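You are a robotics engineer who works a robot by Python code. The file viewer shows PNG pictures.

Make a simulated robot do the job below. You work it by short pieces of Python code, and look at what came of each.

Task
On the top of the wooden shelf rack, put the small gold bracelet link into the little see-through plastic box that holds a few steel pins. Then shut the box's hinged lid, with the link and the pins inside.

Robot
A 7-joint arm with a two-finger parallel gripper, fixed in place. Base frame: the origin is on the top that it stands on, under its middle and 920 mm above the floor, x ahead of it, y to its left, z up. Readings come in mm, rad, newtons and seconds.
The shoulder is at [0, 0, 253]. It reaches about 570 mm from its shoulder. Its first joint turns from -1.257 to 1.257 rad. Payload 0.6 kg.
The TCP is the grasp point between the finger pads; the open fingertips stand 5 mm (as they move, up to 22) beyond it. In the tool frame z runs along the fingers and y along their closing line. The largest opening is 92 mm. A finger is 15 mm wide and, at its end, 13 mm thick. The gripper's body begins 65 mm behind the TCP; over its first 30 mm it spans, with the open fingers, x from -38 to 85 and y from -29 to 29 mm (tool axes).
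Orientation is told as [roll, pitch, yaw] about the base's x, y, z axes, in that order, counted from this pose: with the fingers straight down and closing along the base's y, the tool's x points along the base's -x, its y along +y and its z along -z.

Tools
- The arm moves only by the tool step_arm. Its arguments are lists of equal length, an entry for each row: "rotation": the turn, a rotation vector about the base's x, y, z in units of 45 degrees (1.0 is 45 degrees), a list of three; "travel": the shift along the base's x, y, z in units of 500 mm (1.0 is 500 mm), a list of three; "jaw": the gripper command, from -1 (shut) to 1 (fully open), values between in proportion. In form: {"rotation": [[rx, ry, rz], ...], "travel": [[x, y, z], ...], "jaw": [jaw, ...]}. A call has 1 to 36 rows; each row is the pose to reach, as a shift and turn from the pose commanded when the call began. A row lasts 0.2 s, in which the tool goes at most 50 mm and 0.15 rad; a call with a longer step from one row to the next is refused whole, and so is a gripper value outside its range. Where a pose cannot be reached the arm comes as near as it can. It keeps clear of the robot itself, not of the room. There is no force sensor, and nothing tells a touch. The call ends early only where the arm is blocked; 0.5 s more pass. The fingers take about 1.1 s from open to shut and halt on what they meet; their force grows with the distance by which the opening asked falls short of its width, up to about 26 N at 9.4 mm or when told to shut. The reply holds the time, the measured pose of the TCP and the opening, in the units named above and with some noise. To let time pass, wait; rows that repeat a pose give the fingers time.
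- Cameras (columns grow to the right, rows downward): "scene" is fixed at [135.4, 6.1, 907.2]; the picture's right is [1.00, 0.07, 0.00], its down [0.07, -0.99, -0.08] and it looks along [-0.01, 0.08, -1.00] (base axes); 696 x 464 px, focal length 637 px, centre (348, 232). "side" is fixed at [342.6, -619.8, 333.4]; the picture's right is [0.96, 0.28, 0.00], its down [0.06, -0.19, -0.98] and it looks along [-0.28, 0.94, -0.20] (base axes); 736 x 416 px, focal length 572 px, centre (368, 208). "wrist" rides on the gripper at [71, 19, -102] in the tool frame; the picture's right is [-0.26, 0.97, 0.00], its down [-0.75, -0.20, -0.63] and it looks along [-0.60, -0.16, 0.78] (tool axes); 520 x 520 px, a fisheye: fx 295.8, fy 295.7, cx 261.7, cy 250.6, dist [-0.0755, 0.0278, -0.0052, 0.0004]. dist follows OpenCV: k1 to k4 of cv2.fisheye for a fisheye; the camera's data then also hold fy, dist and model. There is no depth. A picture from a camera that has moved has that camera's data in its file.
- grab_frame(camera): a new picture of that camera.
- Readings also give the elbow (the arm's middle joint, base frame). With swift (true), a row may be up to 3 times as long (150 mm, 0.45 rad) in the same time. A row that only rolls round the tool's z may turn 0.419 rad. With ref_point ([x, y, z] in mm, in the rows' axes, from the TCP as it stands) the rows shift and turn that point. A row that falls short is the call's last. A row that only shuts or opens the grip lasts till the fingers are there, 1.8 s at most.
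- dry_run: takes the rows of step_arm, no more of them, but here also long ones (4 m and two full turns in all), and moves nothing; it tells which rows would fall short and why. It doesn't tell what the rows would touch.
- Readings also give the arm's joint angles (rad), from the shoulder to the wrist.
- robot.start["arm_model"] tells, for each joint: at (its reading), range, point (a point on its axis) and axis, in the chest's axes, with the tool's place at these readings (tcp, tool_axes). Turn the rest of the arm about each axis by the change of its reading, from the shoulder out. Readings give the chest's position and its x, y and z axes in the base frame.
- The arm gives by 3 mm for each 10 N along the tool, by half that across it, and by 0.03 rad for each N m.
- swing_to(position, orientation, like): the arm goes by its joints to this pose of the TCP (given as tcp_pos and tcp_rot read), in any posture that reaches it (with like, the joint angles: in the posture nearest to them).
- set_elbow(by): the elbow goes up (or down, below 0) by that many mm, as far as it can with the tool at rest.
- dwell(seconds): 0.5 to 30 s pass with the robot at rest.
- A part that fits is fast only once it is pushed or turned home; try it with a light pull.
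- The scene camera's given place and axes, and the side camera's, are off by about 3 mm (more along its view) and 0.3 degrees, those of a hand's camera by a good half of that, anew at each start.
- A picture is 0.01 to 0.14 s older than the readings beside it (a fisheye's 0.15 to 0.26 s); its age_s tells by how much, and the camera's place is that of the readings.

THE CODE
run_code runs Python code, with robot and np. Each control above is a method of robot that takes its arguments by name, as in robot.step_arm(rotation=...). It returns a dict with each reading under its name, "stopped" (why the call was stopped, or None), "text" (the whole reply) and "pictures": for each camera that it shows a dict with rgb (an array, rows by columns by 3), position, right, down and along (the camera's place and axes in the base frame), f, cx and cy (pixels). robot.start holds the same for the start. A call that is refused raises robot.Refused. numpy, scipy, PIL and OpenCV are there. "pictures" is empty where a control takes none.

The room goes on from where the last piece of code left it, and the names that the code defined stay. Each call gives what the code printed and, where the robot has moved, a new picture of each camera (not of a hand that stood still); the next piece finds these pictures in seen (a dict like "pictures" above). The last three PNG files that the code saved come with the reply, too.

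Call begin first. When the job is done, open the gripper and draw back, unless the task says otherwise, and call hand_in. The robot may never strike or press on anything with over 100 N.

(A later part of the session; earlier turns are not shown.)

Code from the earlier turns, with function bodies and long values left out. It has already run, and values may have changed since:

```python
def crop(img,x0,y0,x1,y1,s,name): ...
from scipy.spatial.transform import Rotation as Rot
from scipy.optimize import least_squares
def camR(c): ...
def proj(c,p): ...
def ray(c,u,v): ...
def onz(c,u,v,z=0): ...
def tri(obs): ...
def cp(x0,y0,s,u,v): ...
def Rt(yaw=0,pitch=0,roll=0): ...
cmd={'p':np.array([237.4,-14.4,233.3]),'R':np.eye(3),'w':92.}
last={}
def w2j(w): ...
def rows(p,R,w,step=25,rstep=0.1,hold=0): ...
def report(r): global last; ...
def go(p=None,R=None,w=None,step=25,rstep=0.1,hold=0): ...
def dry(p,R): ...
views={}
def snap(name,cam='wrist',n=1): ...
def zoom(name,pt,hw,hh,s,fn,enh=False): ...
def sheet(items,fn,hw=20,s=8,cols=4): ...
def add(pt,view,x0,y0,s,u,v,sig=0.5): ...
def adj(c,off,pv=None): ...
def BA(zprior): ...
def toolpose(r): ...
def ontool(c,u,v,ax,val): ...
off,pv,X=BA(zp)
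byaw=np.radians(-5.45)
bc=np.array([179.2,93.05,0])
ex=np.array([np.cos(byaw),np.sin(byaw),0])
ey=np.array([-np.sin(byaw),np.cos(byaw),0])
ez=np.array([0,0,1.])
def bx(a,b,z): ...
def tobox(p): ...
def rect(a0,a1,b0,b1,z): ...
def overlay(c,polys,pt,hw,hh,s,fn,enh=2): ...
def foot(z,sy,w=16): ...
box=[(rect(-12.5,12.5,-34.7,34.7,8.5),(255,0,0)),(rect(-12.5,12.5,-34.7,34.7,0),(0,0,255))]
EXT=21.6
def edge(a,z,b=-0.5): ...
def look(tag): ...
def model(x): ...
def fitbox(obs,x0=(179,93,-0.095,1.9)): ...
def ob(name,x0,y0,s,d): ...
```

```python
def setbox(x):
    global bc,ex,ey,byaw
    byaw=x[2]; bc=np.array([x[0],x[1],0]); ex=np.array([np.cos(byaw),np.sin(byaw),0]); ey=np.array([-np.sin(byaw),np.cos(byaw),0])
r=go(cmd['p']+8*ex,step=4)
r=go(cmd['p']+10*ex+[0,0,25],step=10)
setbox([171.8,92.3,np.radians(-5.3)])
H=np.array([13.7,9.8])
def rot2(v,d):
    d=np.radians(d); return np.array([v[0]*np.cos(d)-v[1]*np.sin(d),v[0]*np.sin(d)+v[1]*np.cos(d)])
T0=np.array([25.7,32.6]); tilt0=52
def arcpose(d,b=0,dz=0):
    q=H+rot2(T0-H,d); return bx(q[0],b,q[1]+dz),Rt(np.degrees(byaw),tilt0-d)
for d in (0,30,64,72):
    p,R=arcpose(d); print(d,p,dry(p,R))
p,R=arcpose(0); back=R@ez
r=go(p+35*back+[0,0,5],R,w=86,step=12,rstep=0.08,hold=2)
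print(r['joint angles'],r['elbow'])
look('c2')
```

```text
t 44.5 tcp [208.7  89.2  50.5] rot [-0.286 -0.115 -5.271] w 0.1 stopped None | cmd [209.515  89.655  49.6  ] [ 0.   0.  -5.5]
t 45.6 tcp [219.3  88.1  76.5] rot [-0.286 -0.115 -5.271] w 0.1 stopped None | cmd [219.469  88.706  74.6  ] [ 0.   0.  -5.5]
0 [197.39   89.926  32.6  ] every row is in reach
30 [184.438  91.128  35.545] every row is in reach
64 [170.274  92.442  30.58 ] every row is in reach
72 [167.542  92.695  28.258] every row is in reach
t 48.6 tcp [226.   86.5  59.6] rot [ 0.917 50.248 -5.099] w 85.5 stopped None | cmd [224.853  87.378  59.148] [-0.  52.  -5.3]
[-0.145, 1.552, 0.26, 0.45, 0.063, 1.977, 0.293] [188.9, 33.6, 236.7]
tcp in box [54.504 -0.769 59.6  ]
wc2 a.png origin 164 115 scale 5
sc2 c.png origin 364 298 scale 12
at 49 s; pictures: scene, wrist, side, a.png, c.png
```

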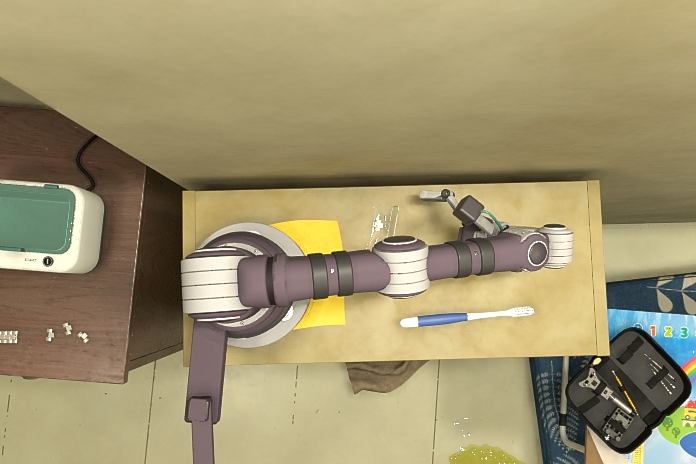

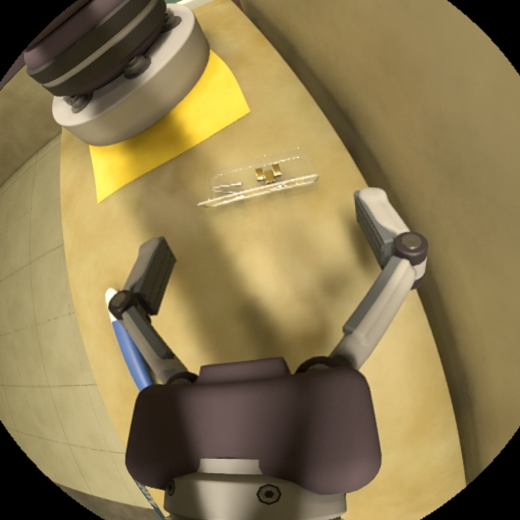

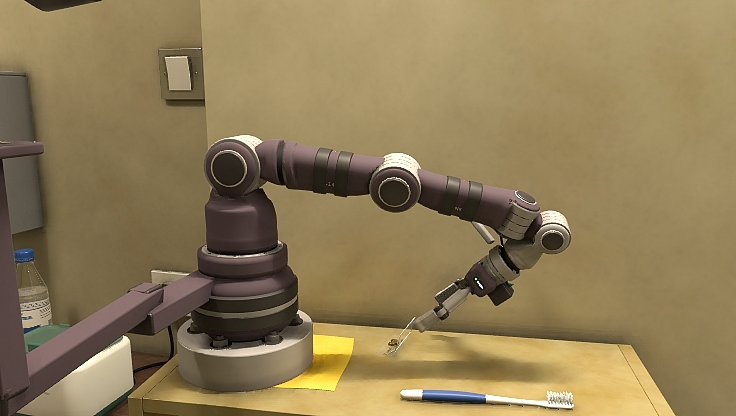

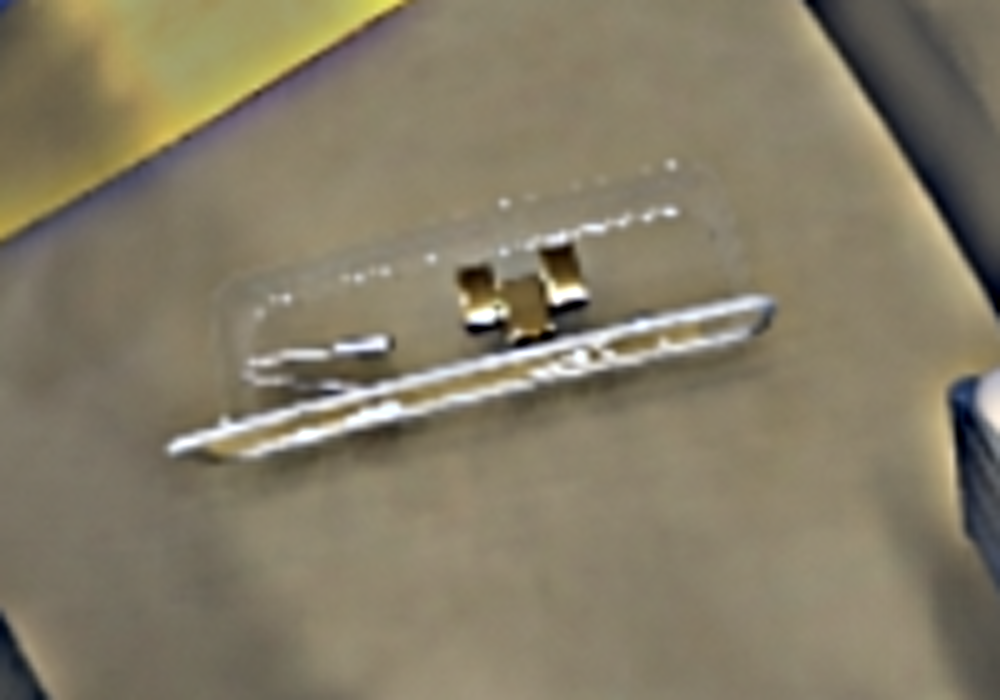

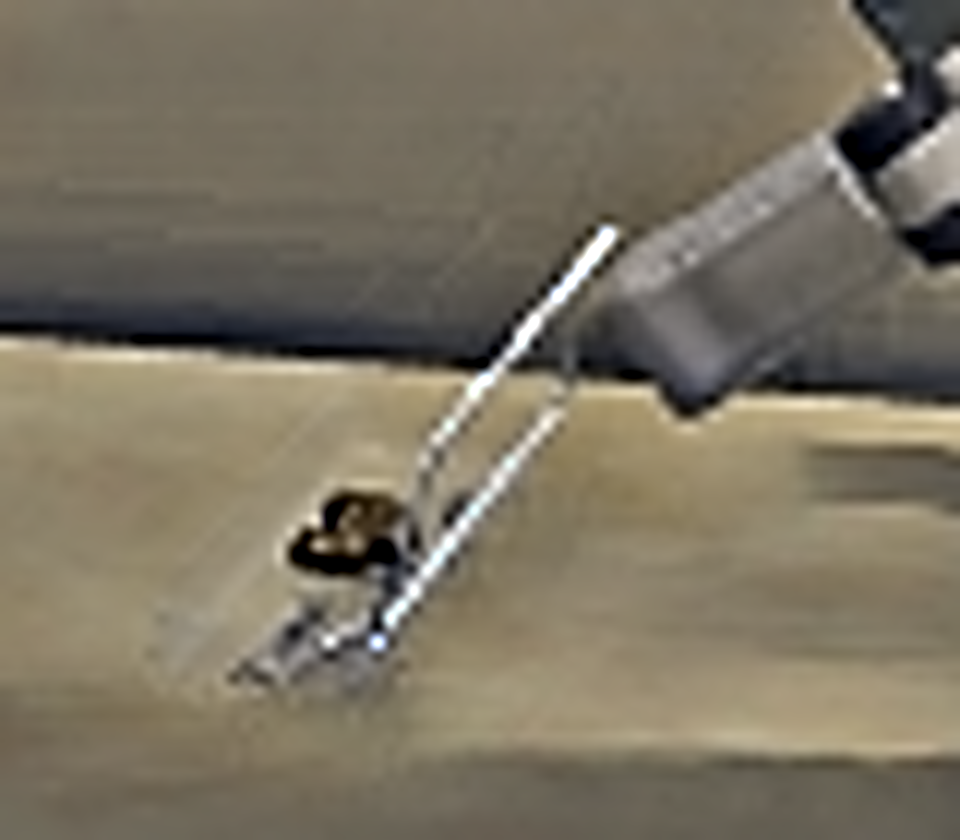

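```python
o2=ob('wc2',164,115,5,dict(ltf=(770,302),ltn=(172,447),lbf=(758,330),lbn=(222,455),rfn=(222,290),rff=(700,168)))
fitbox(o2)
xb=fitbox(o2+ob('wc1',153,95,5,dict(ltf=(852,447),ltn=(155,612),lbf=(805,293),lbn=(178,450),rfn=(100,235),rff=(745,45),rbf=(795,268))))
tilt0=46
zd=-np.array([np.sin(np.radians(tilt0)),np.cos(np.radians(tilt0))])
T0=np.array([19.6,27.8])+7*zd-14.7*zd; print(T0)
p,R=arcpose(0); back=R@ez
r=go(p+22*back,R,step=6,rstep=0.04,hold=2)
print(r['joint angles'],r['elbow'])
snap('wc3',n=6); zoom('wc3',bx(15,0,20),125,75,4,'a.png',2)
snap('sc3','side',n=6); zoom('sc3',[185,90,15],40,35,12,'c.png',1.5)
```

```text
box [173.866  91.725] yaw -5.222236764339637 lid 108.96815103895594 res [-1.4  0.2 -0.1  0.5 -1.3 -1.4  1.5 -0.9  0.5  1.1  1.5  0.9]
box [172.12   91.736] yaw -5.1343093919057745 lid 109.7647734073564 res [-2.3 -2.  -0.5 -1.6 -2.2 -3.8  1.  -3.2  0.  -0.9  0.6 -1.2  0.1  2.5  2.1  2.4 -0.8  2.   0.6  2.2  1.6 -0.6 -0.4  1.7  0.1 -0.2]
[25.139 33.149]
t 49.9 tcp [213.7  88.8  49.5] rot [-0.172 46.009 -5.386] w 85.5 stopped None | cmd [212.589  88.516  48.431] [-0.  46.  -5.3]
[-0.15, 1.349, 0.253, 0.881, 0.311, 1.684, 0.077] [190.3, 33.0, 272.7]
wc3 a.png origin 137 122 scale 4
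sc3 c.png origin 364 298 scale 12
at 50 s; pictures: scene, wrist, side, a.png, c.png
```

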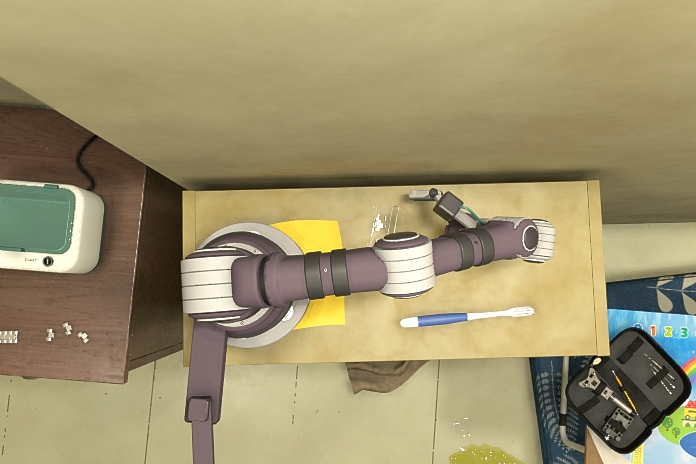

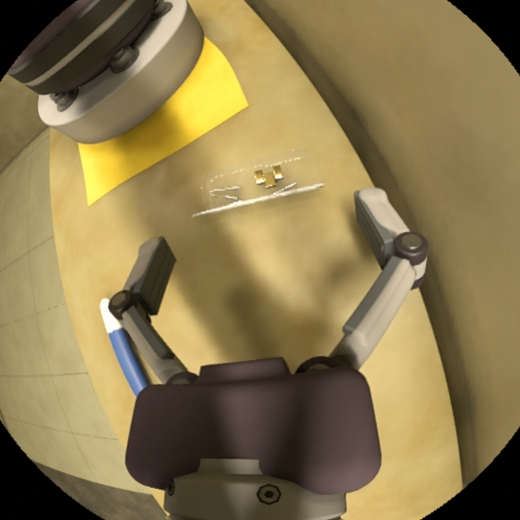

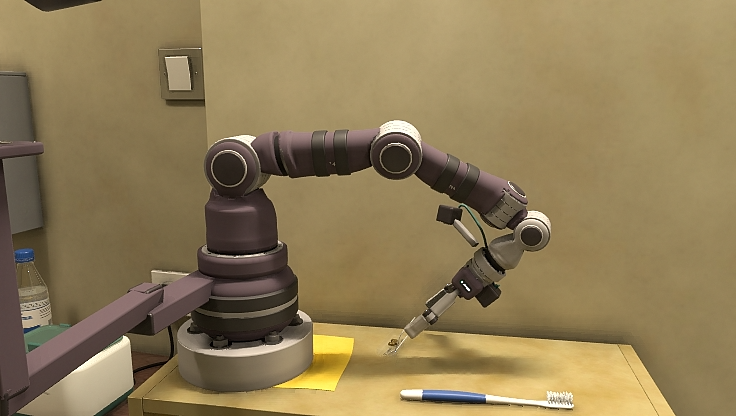

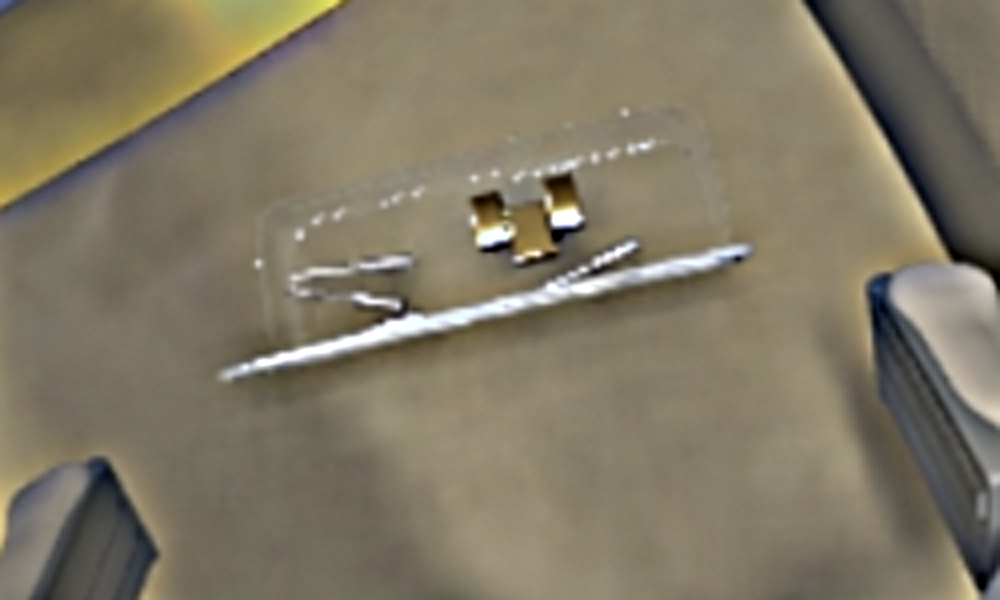

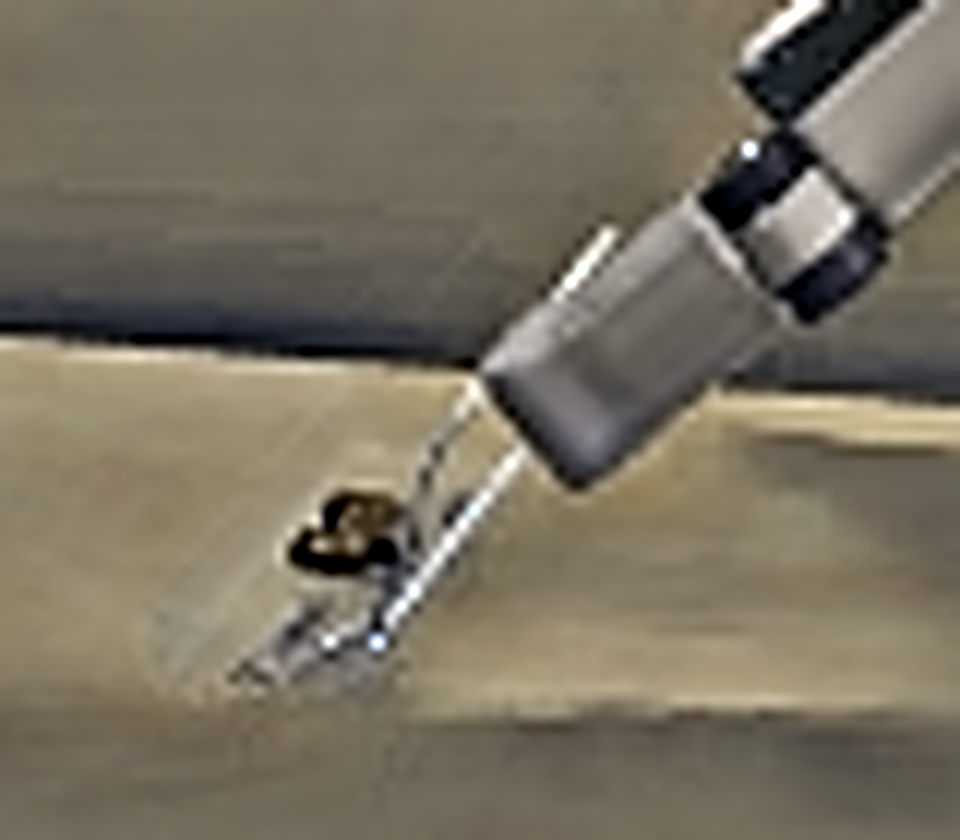

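```python
setbox([172.3,91.8,np.radians(-5.3)])
p,R=arcpose(0)
r=go(p,R,step=4,hold=2)
r=go(w=77,hold=3)
def look2(tag):
    tp,TR=toolpose(last); print('tcp in box',tobox(tp))
    snap('w'+tag,n=6); zoom('w'+tag,bx(8,0,16),125,80,4,'a.png',2)
    snap('s'+tag,'side',n=6); zoom('s'+tag,[185,90,15],40,35,12,'c.png',1.5)
look2('c4')
```

```text
t 51.5 tcp [196.5  89.7  33. ] rot [-0.115 46.009 -5.386] w 85.5 stopped None | cmd [197.331  89.478  33.149] [-0.  46.  -5.3]
t 52.9 tcp [196.5  89.7  33. ] rot [-0.115 46.009 -5.386] w 76.6 stopped None | cmd [197.331  89.478  33.149] [-0.  46.  -5.3]
tcp in box [24.291  0.144 33.   ]
wc4 a.png origin 136 129 scale 4
sc4 c.png origin 364 298 scale 12
at 53 s; pictures: scene, wrist, side, a.png, c.png
```

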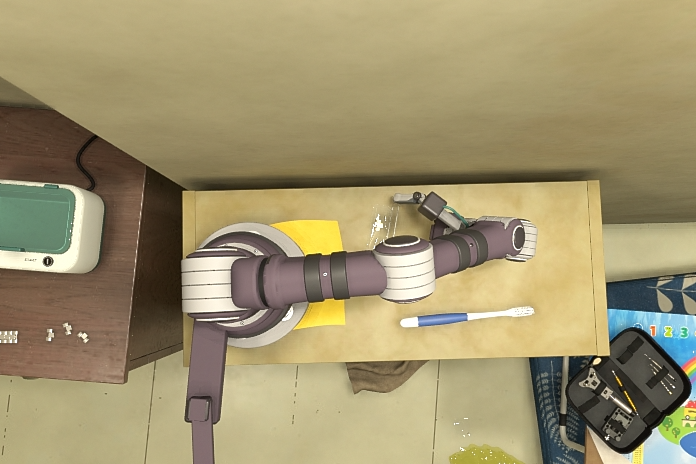

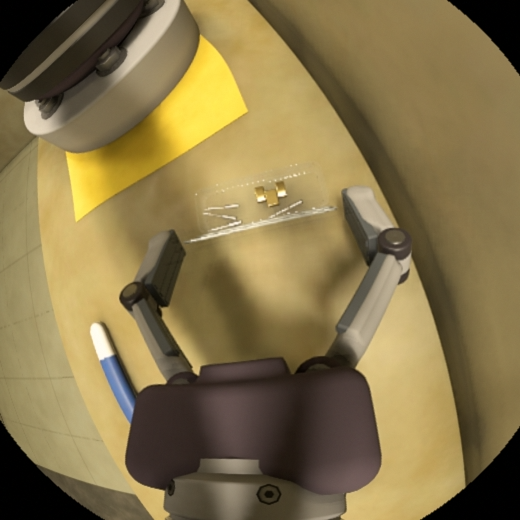

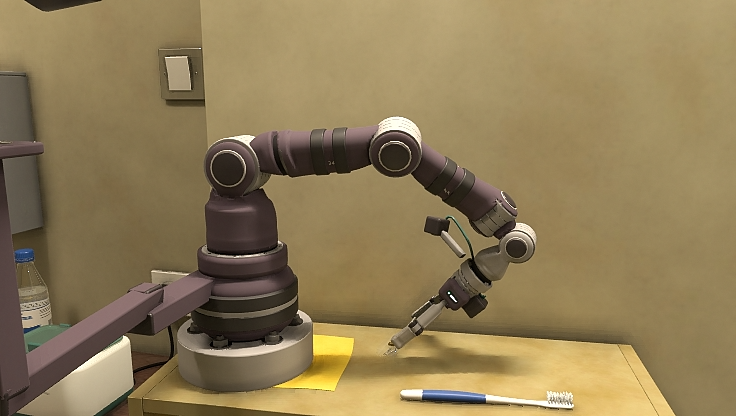

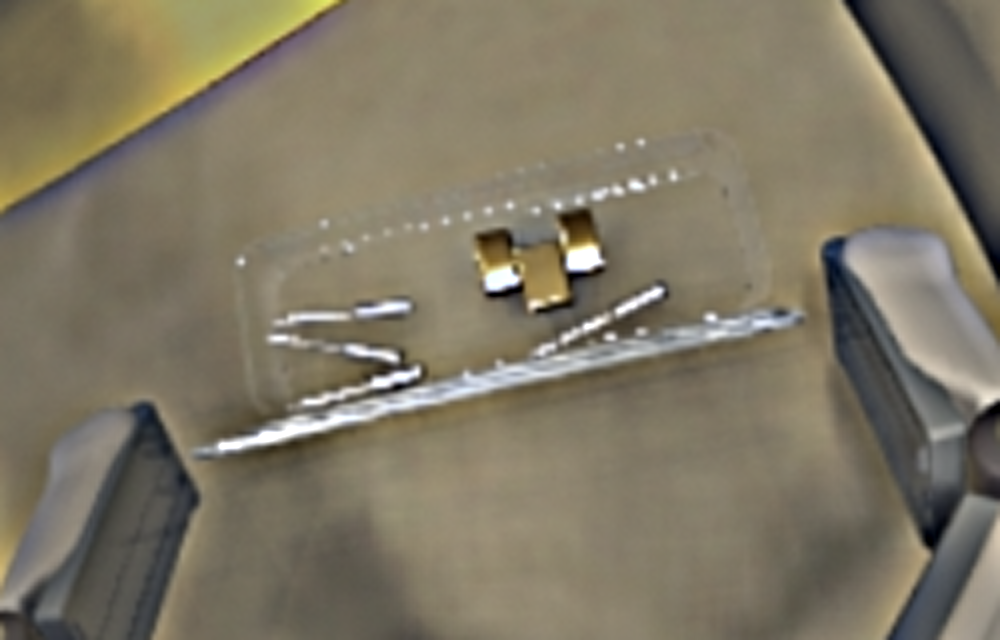

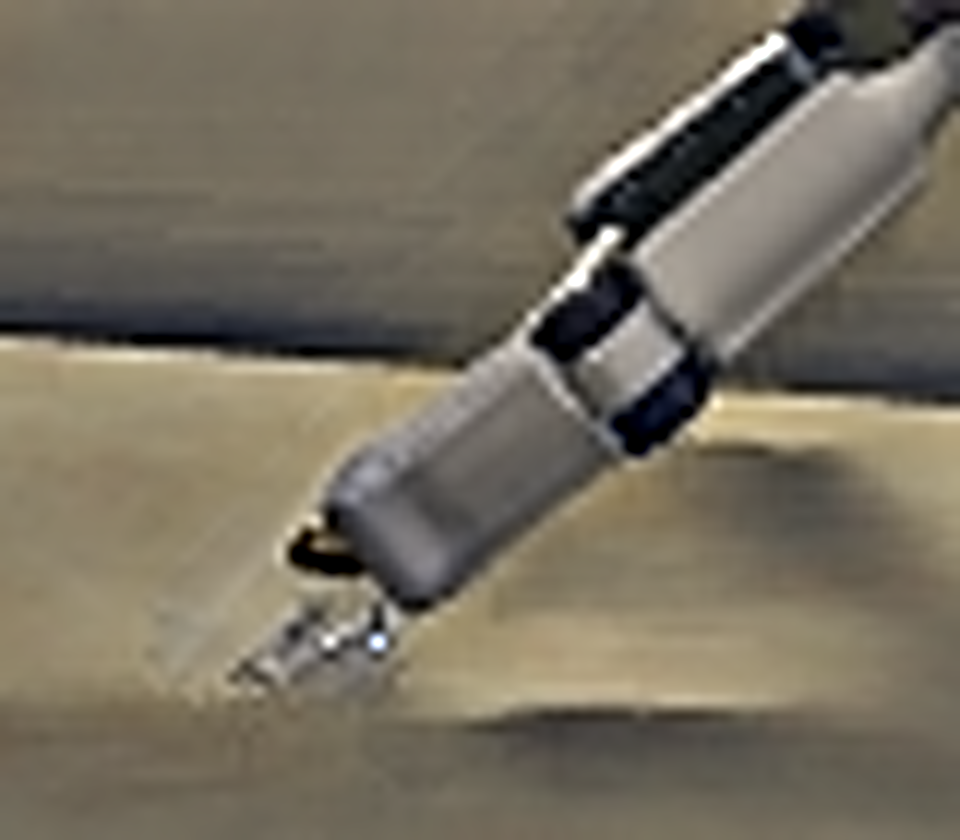

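```python
r=go(w=72,hold=2)
r=go(w=66,hold=3)
look2('c5')
```

```text
t 53.9 tcp [196.5  89.7  33. ] rot [-0.115 46.009 -5.386] w 71.6 stopped None | cmd [197.331  89.478  33.149] [-0.  46.  -5.3]
t 55.1 tcp [196.5  89.7  33. ] rot [-0.115 46.009 -5.386] w 67.8 stopped None | cmd [197.331  89.478  33.149] [-0.  46.  -5.3]
tcp in box [24.291  0.144 33.   ]
wc5 a.png origin 136 129 scale 4
sc5 c.png origin 364 298 scale 12
at 55 s; pictures: scene, wrist, side, a.png, c.png
```

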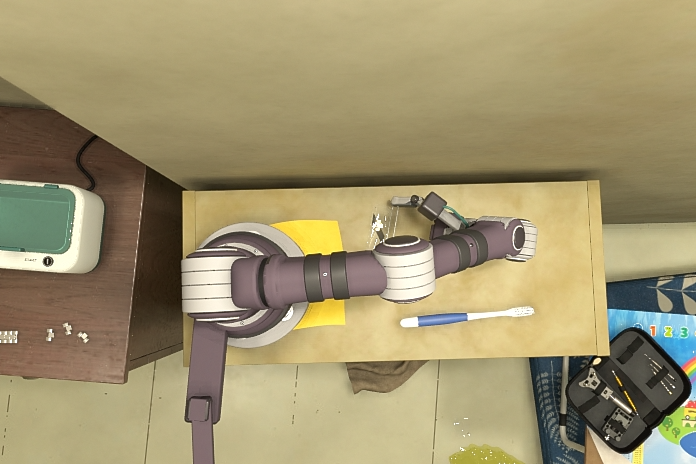

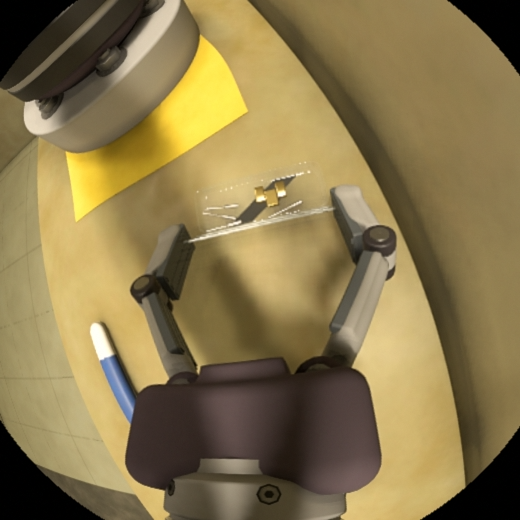

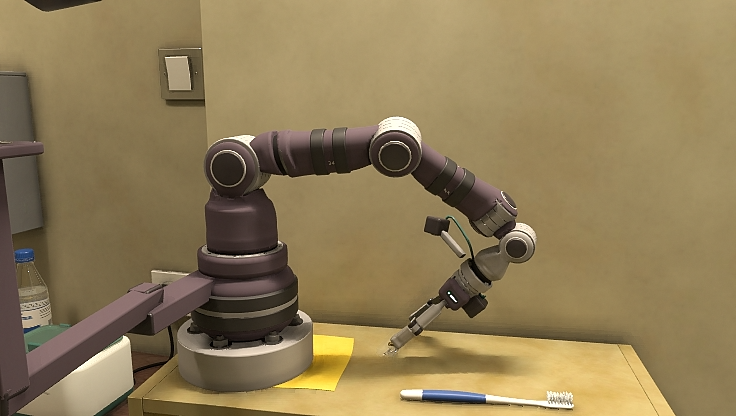

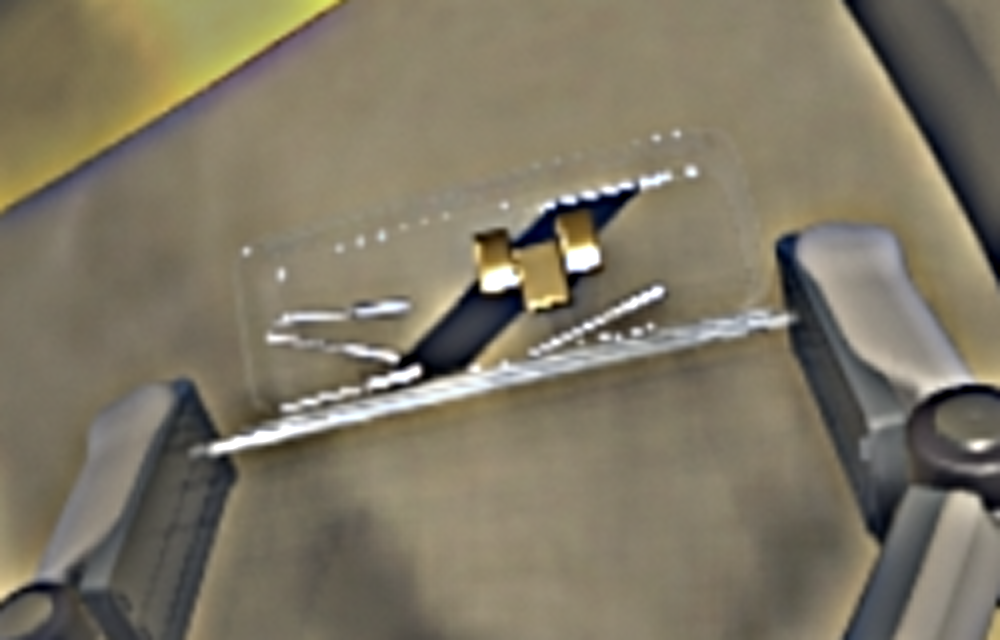

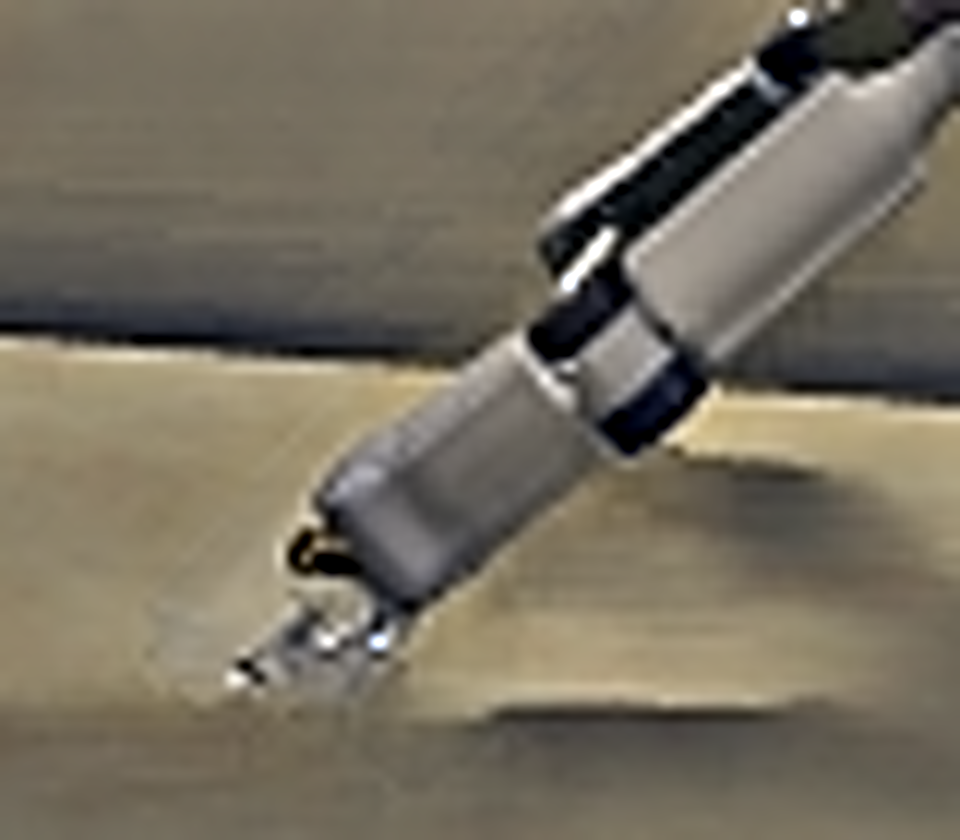

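```python
def path(poses,w=None,hold=2):
    w=cmd['w'] if w is None else w
    poses=list(poses)+[poses[-1]]*hold
    r=robot.step_arm(rotation=[(Rot.from_matrix(R@cmd['R'].T).as_rotvec()/(np.pi/4)).tolist() for p,R in poses],travel=[((p-cmd['p'])/500).tolist() for p,R in poses],jaw=[w2j(w)]*len(poses))
    cmd.update(p=poses[-1][0].copy(),R=poses[-1][1].copy(),w=w); report(r)
    if r['stopped']: print(r['text'])
    return r
r=path([arcpose(d,dz=0.5*min(1,d/6)) for d in np.arange(2,20.1,2)])
look2('c6')
```

```text
t 57.6 tcp [188.8  89.3  35.5] rot [ 0.    26.012 -5.329] w 67.8 stopped None | cmd [188.693  90.279  36.153] [ 0.  26.  -5.3]
tcp in box [16.66  -0.965 35.5  ]
wc6 a.png origin 136 131 scale 4
sc6 c.png origin 364 298 scale 12
at 58 s; pictures: scene, wrist, side, a.png, c.png
```

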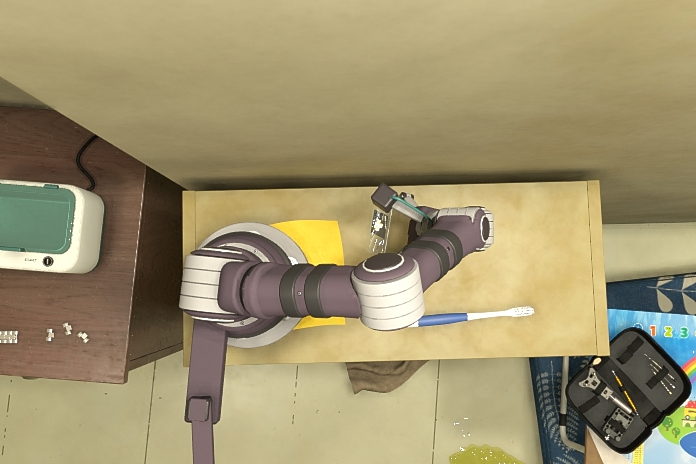

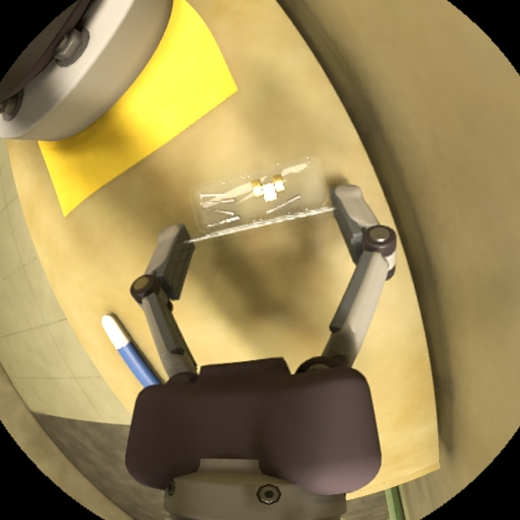

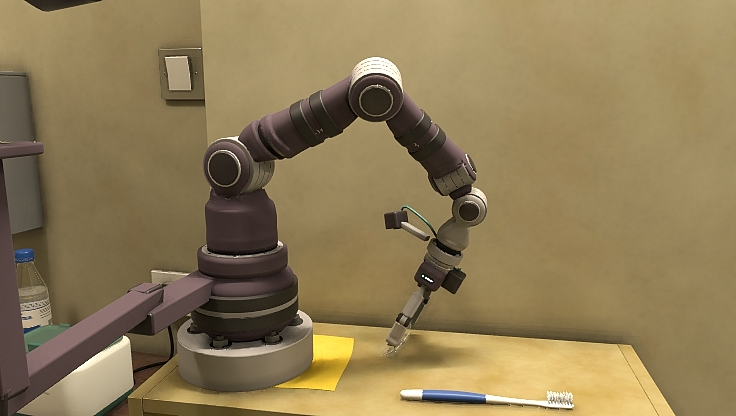

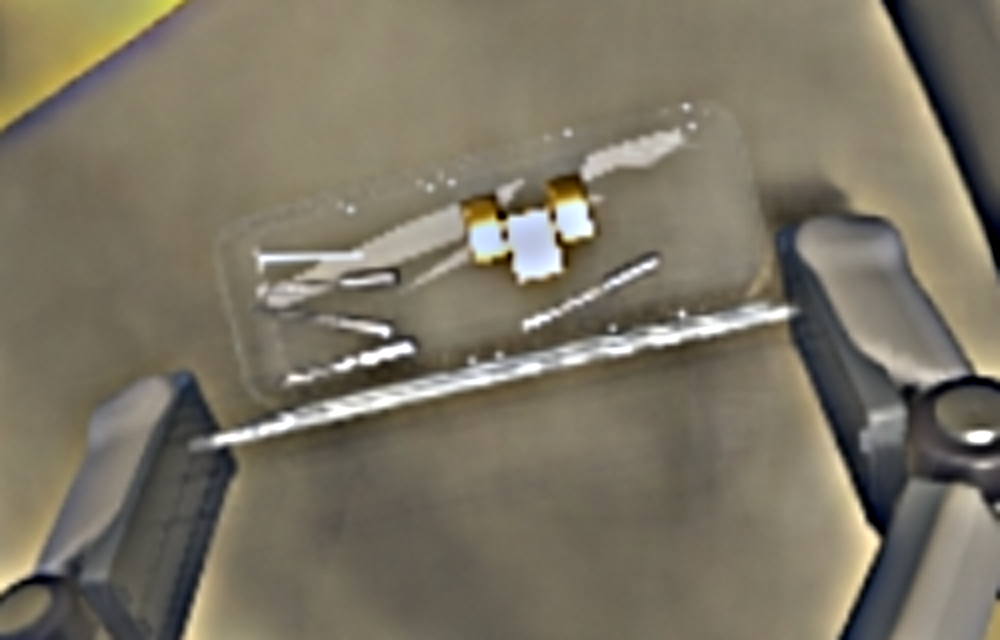

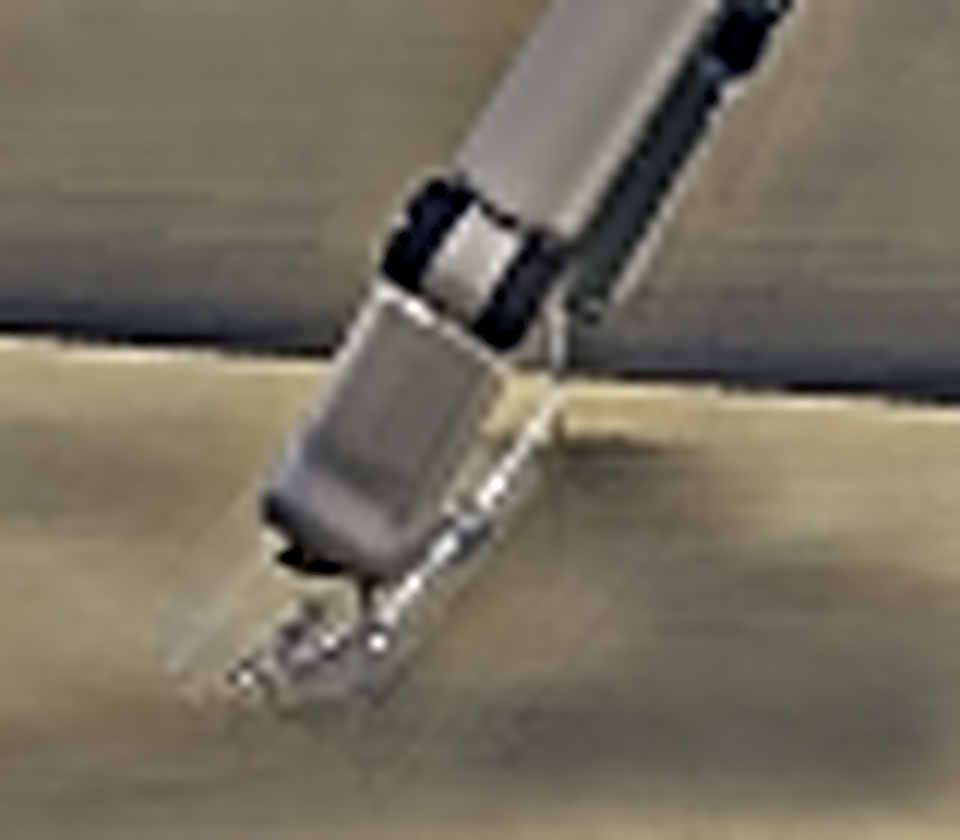

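```python
r=path([arcpose(d,dz=0.5) for d in np.arange(22,44.1,2)])
print(r['joint angles'])
look2('c7')
for d in (56,60,64): print(d,dry(*arcpose(d,dz=.5)))
```

```text
t 60.6 tcp [179.9  90.8  35.3] rot [ 0.115  2.005 -5.386] w 67.8 stopped None | cmd [177.985  91.273  35.042] [ 0.   2.  -5.3]
[0.037, 0.728, 0.653, 2.22, 0.415, 0.309, 0.454]
tcp in box [ 7.66  -0.294 35.3  ]
wc7 a.png origin 135 139 scale 4
sc7 c.png origin 364 298 scale 12
56 every row is in reach
60 every row is in reach
64 every row is in reach
at 61 s; pictures: scene, wrist, side, a.png, c.png
```

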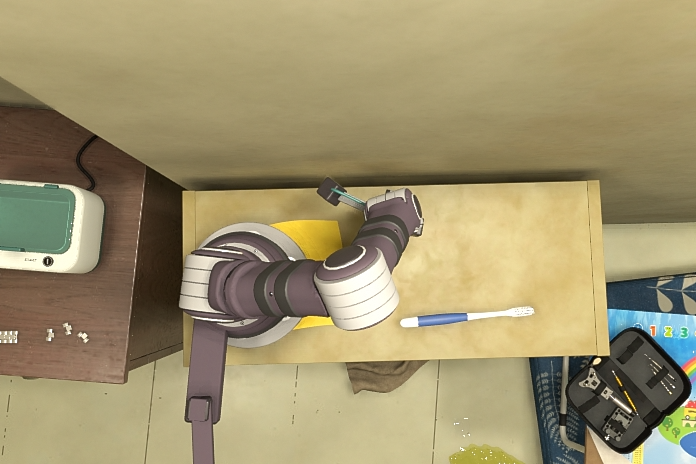

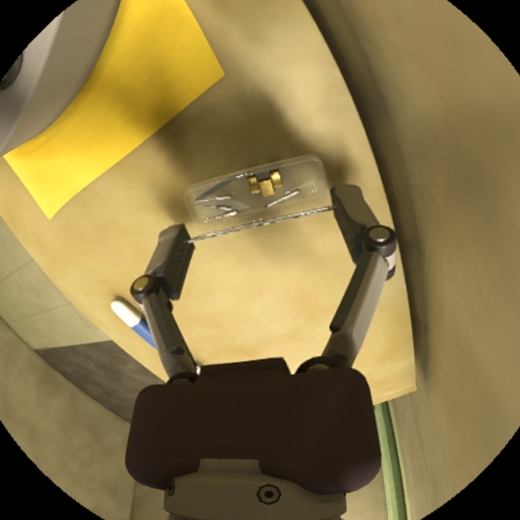

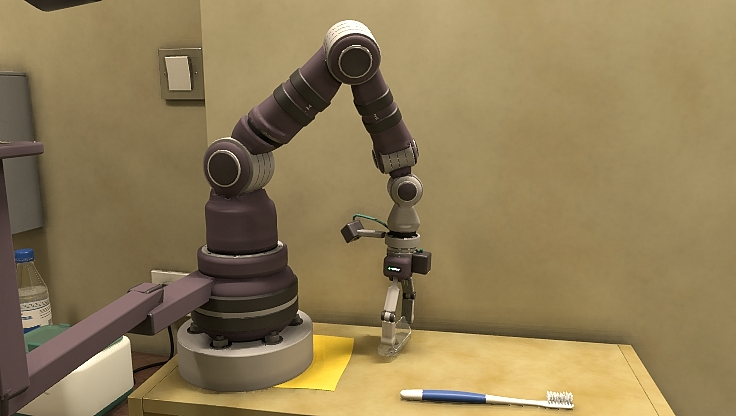

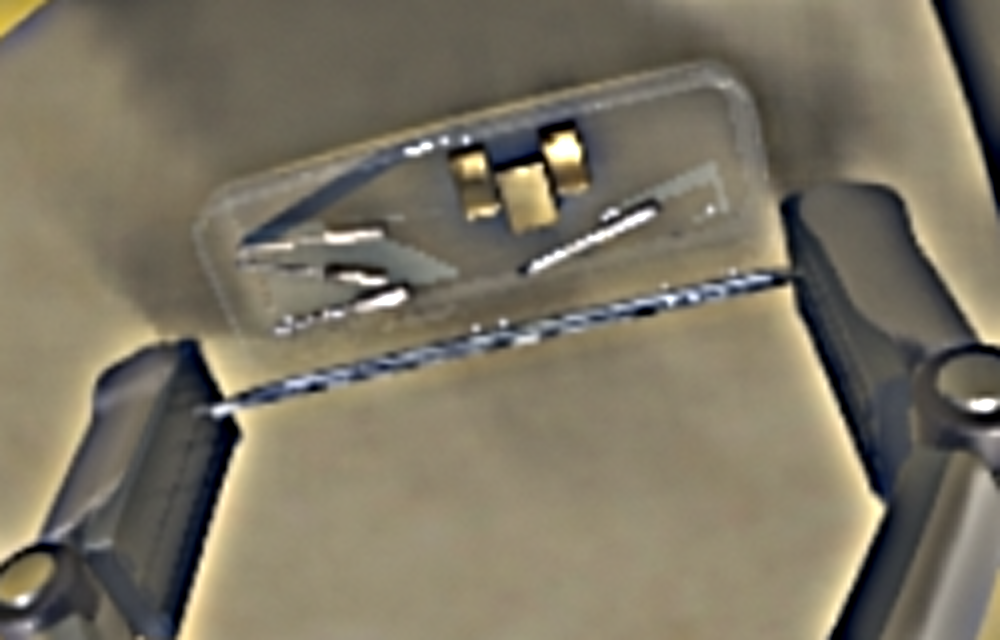

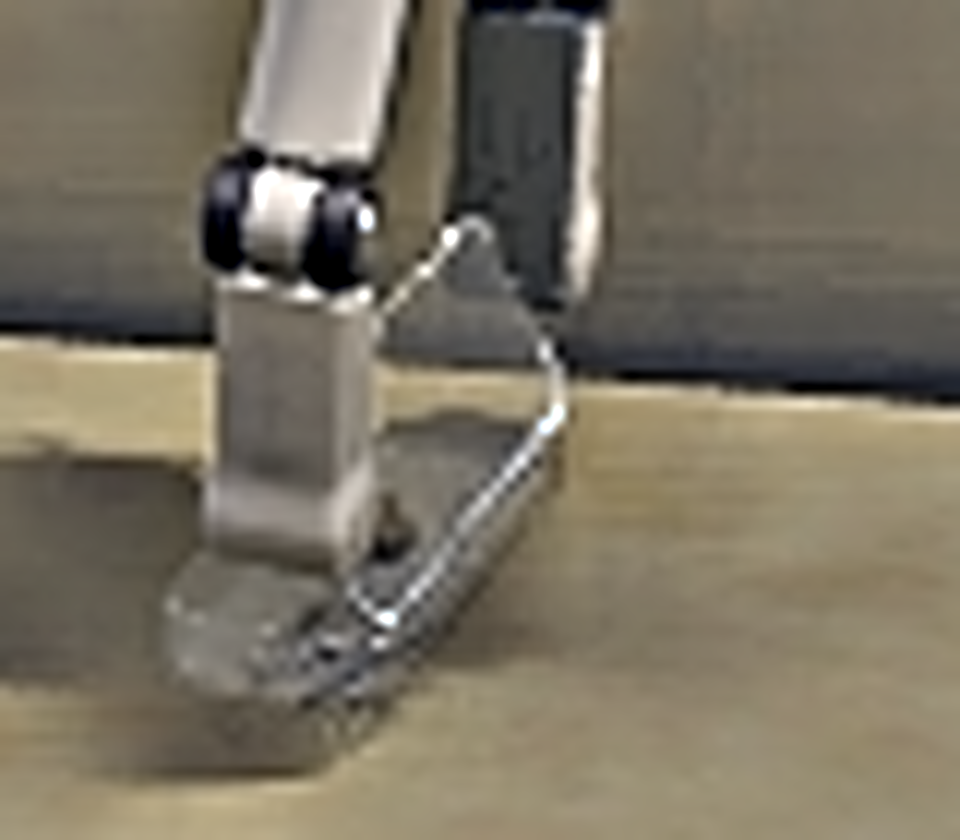

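```python
r=go(w=80,hold=3)
snap('sc8','side',n=6); zoom('sc8',[185,90,15],40,35,12,'b.png',1.5)
G2=H+[0,0.3]+18*np.array([-np.cos(np.radians(64)),np.sin(np.radians(64))])
T0=G2+5*zd-14.9*zd; print(T0)
p,R=arcpose(0)
r=go(p,R,step=2,rstep=0.06,hold=2)
look2('c8')
```

```text
t 61.9 tcp [179.9  90.8  35.3] rot [ 0.115  2.005 -5.386] w 79.5 stopped None | cmd [177.985  91.273  35.042] [ 0.   2.  -5.3]
sc8 b.png origin 364 298 scale 12
[12.931 33.155]
t 65.0 tcp [183.9  90.4  35.7] rot [ 0.115 45.665 -5.214] w 79.5 stopped None | cmd [185.176  90.606  33.155] [-0.  46.  -5.3]
tcp in box [11.68  -0.323 35.7  ]
wc8 a.png origin 140 152 scale 4
sc8 c.png origin 364 298 scale 12
at 65 s; pictures: scene, wrist, side, b.png, a.png, c.png
```

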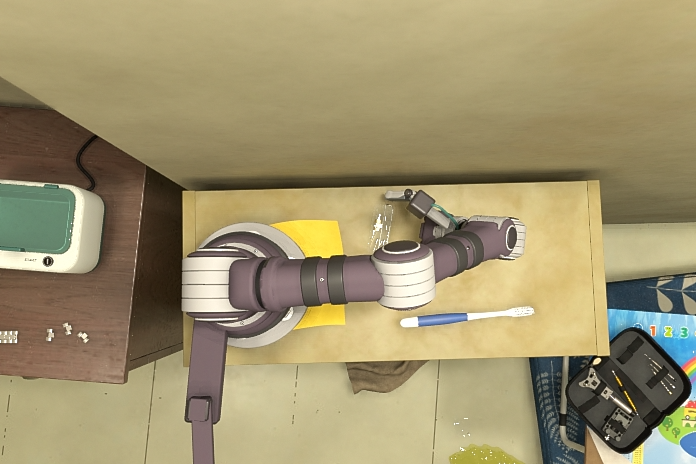

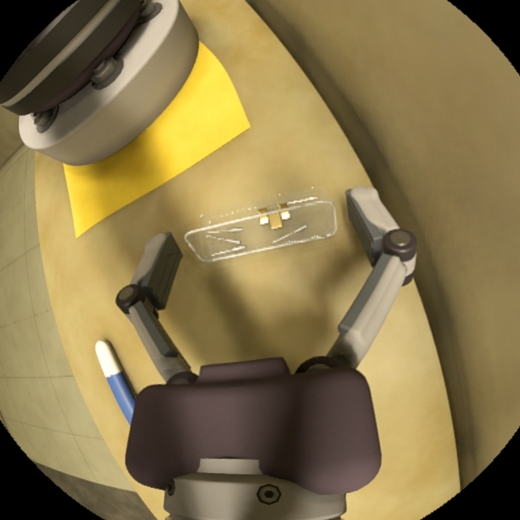

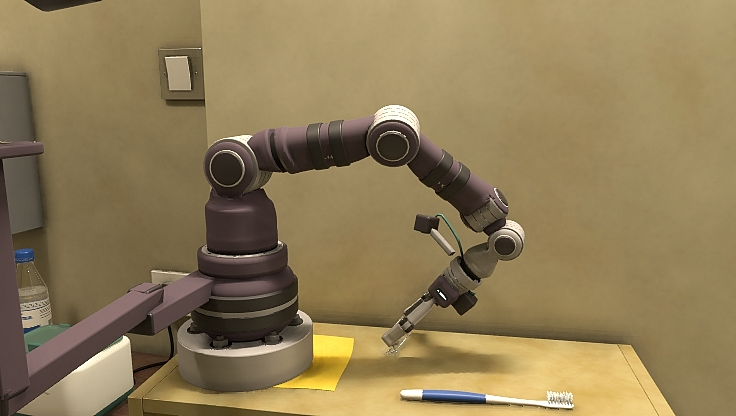

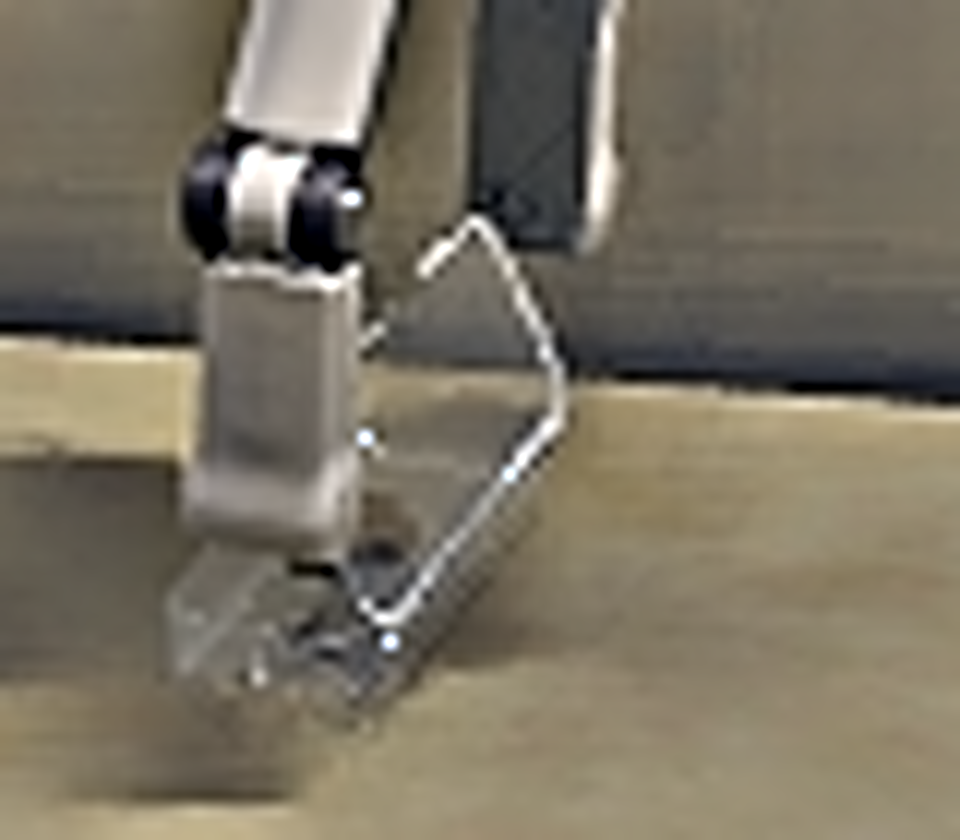

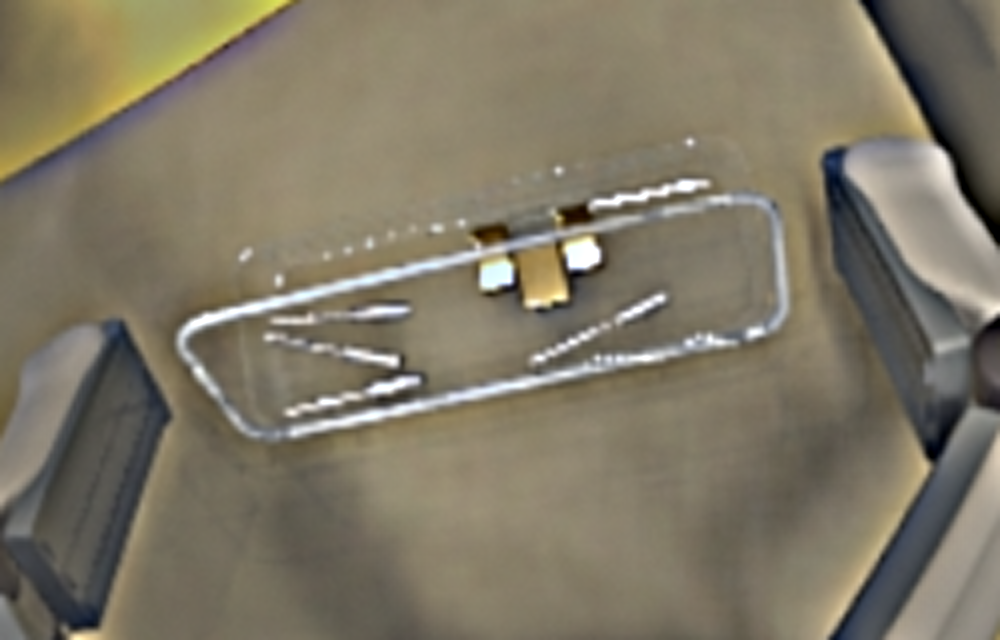

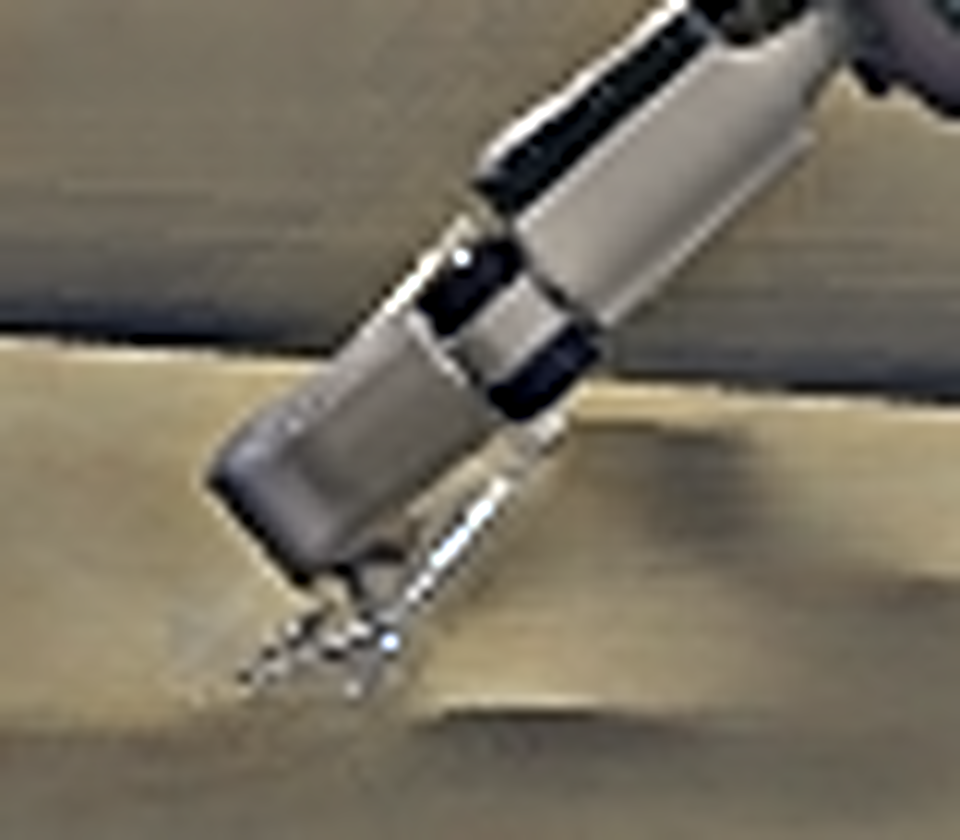

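```python
xb=fitbox(ob('wc8',140,152,4,dict(ltf=(770,203),ltn=(183,335),lbf=(780,325),lbn=(255,435),rfn=(240,262),rff=(735,143))),(172,92,-0.09,1.1))
r=go(w=72,hold=2)
r=go(w=66,hold=3)
look2('c9')
```

```text
box [176.542  91.542] yaw -5.28279031260188 lid 66.38011027353447 res [-0.7 -0.  -0.7  0.7 -0.9 -1.9  0.6 -1.6  2.2  1.   0.1  2.3]
t 66.0 tcp [183.9  90.3  35.6] rot [ 0.    46.18  -5.329] w 71.9 stopped None | cmd [185.176  90.606  33.155] [-0.  46.  -5.3]
t 67.2 tcp [183.9  90.3  35.7] rot [ 0.115 45.607 -5.214] w 67.9 stopped None | cmd [185.176  90.606  33.155] [-0.  46.  -5.3]
tcp in box [11.689 -0.422 35.7  ]
wc9 a.png origin 140 152 scale 4
sc9 c.png origin 364 298 scale 12
at 67 s; pictures: scene, wrist, side, a.png, c.png
```

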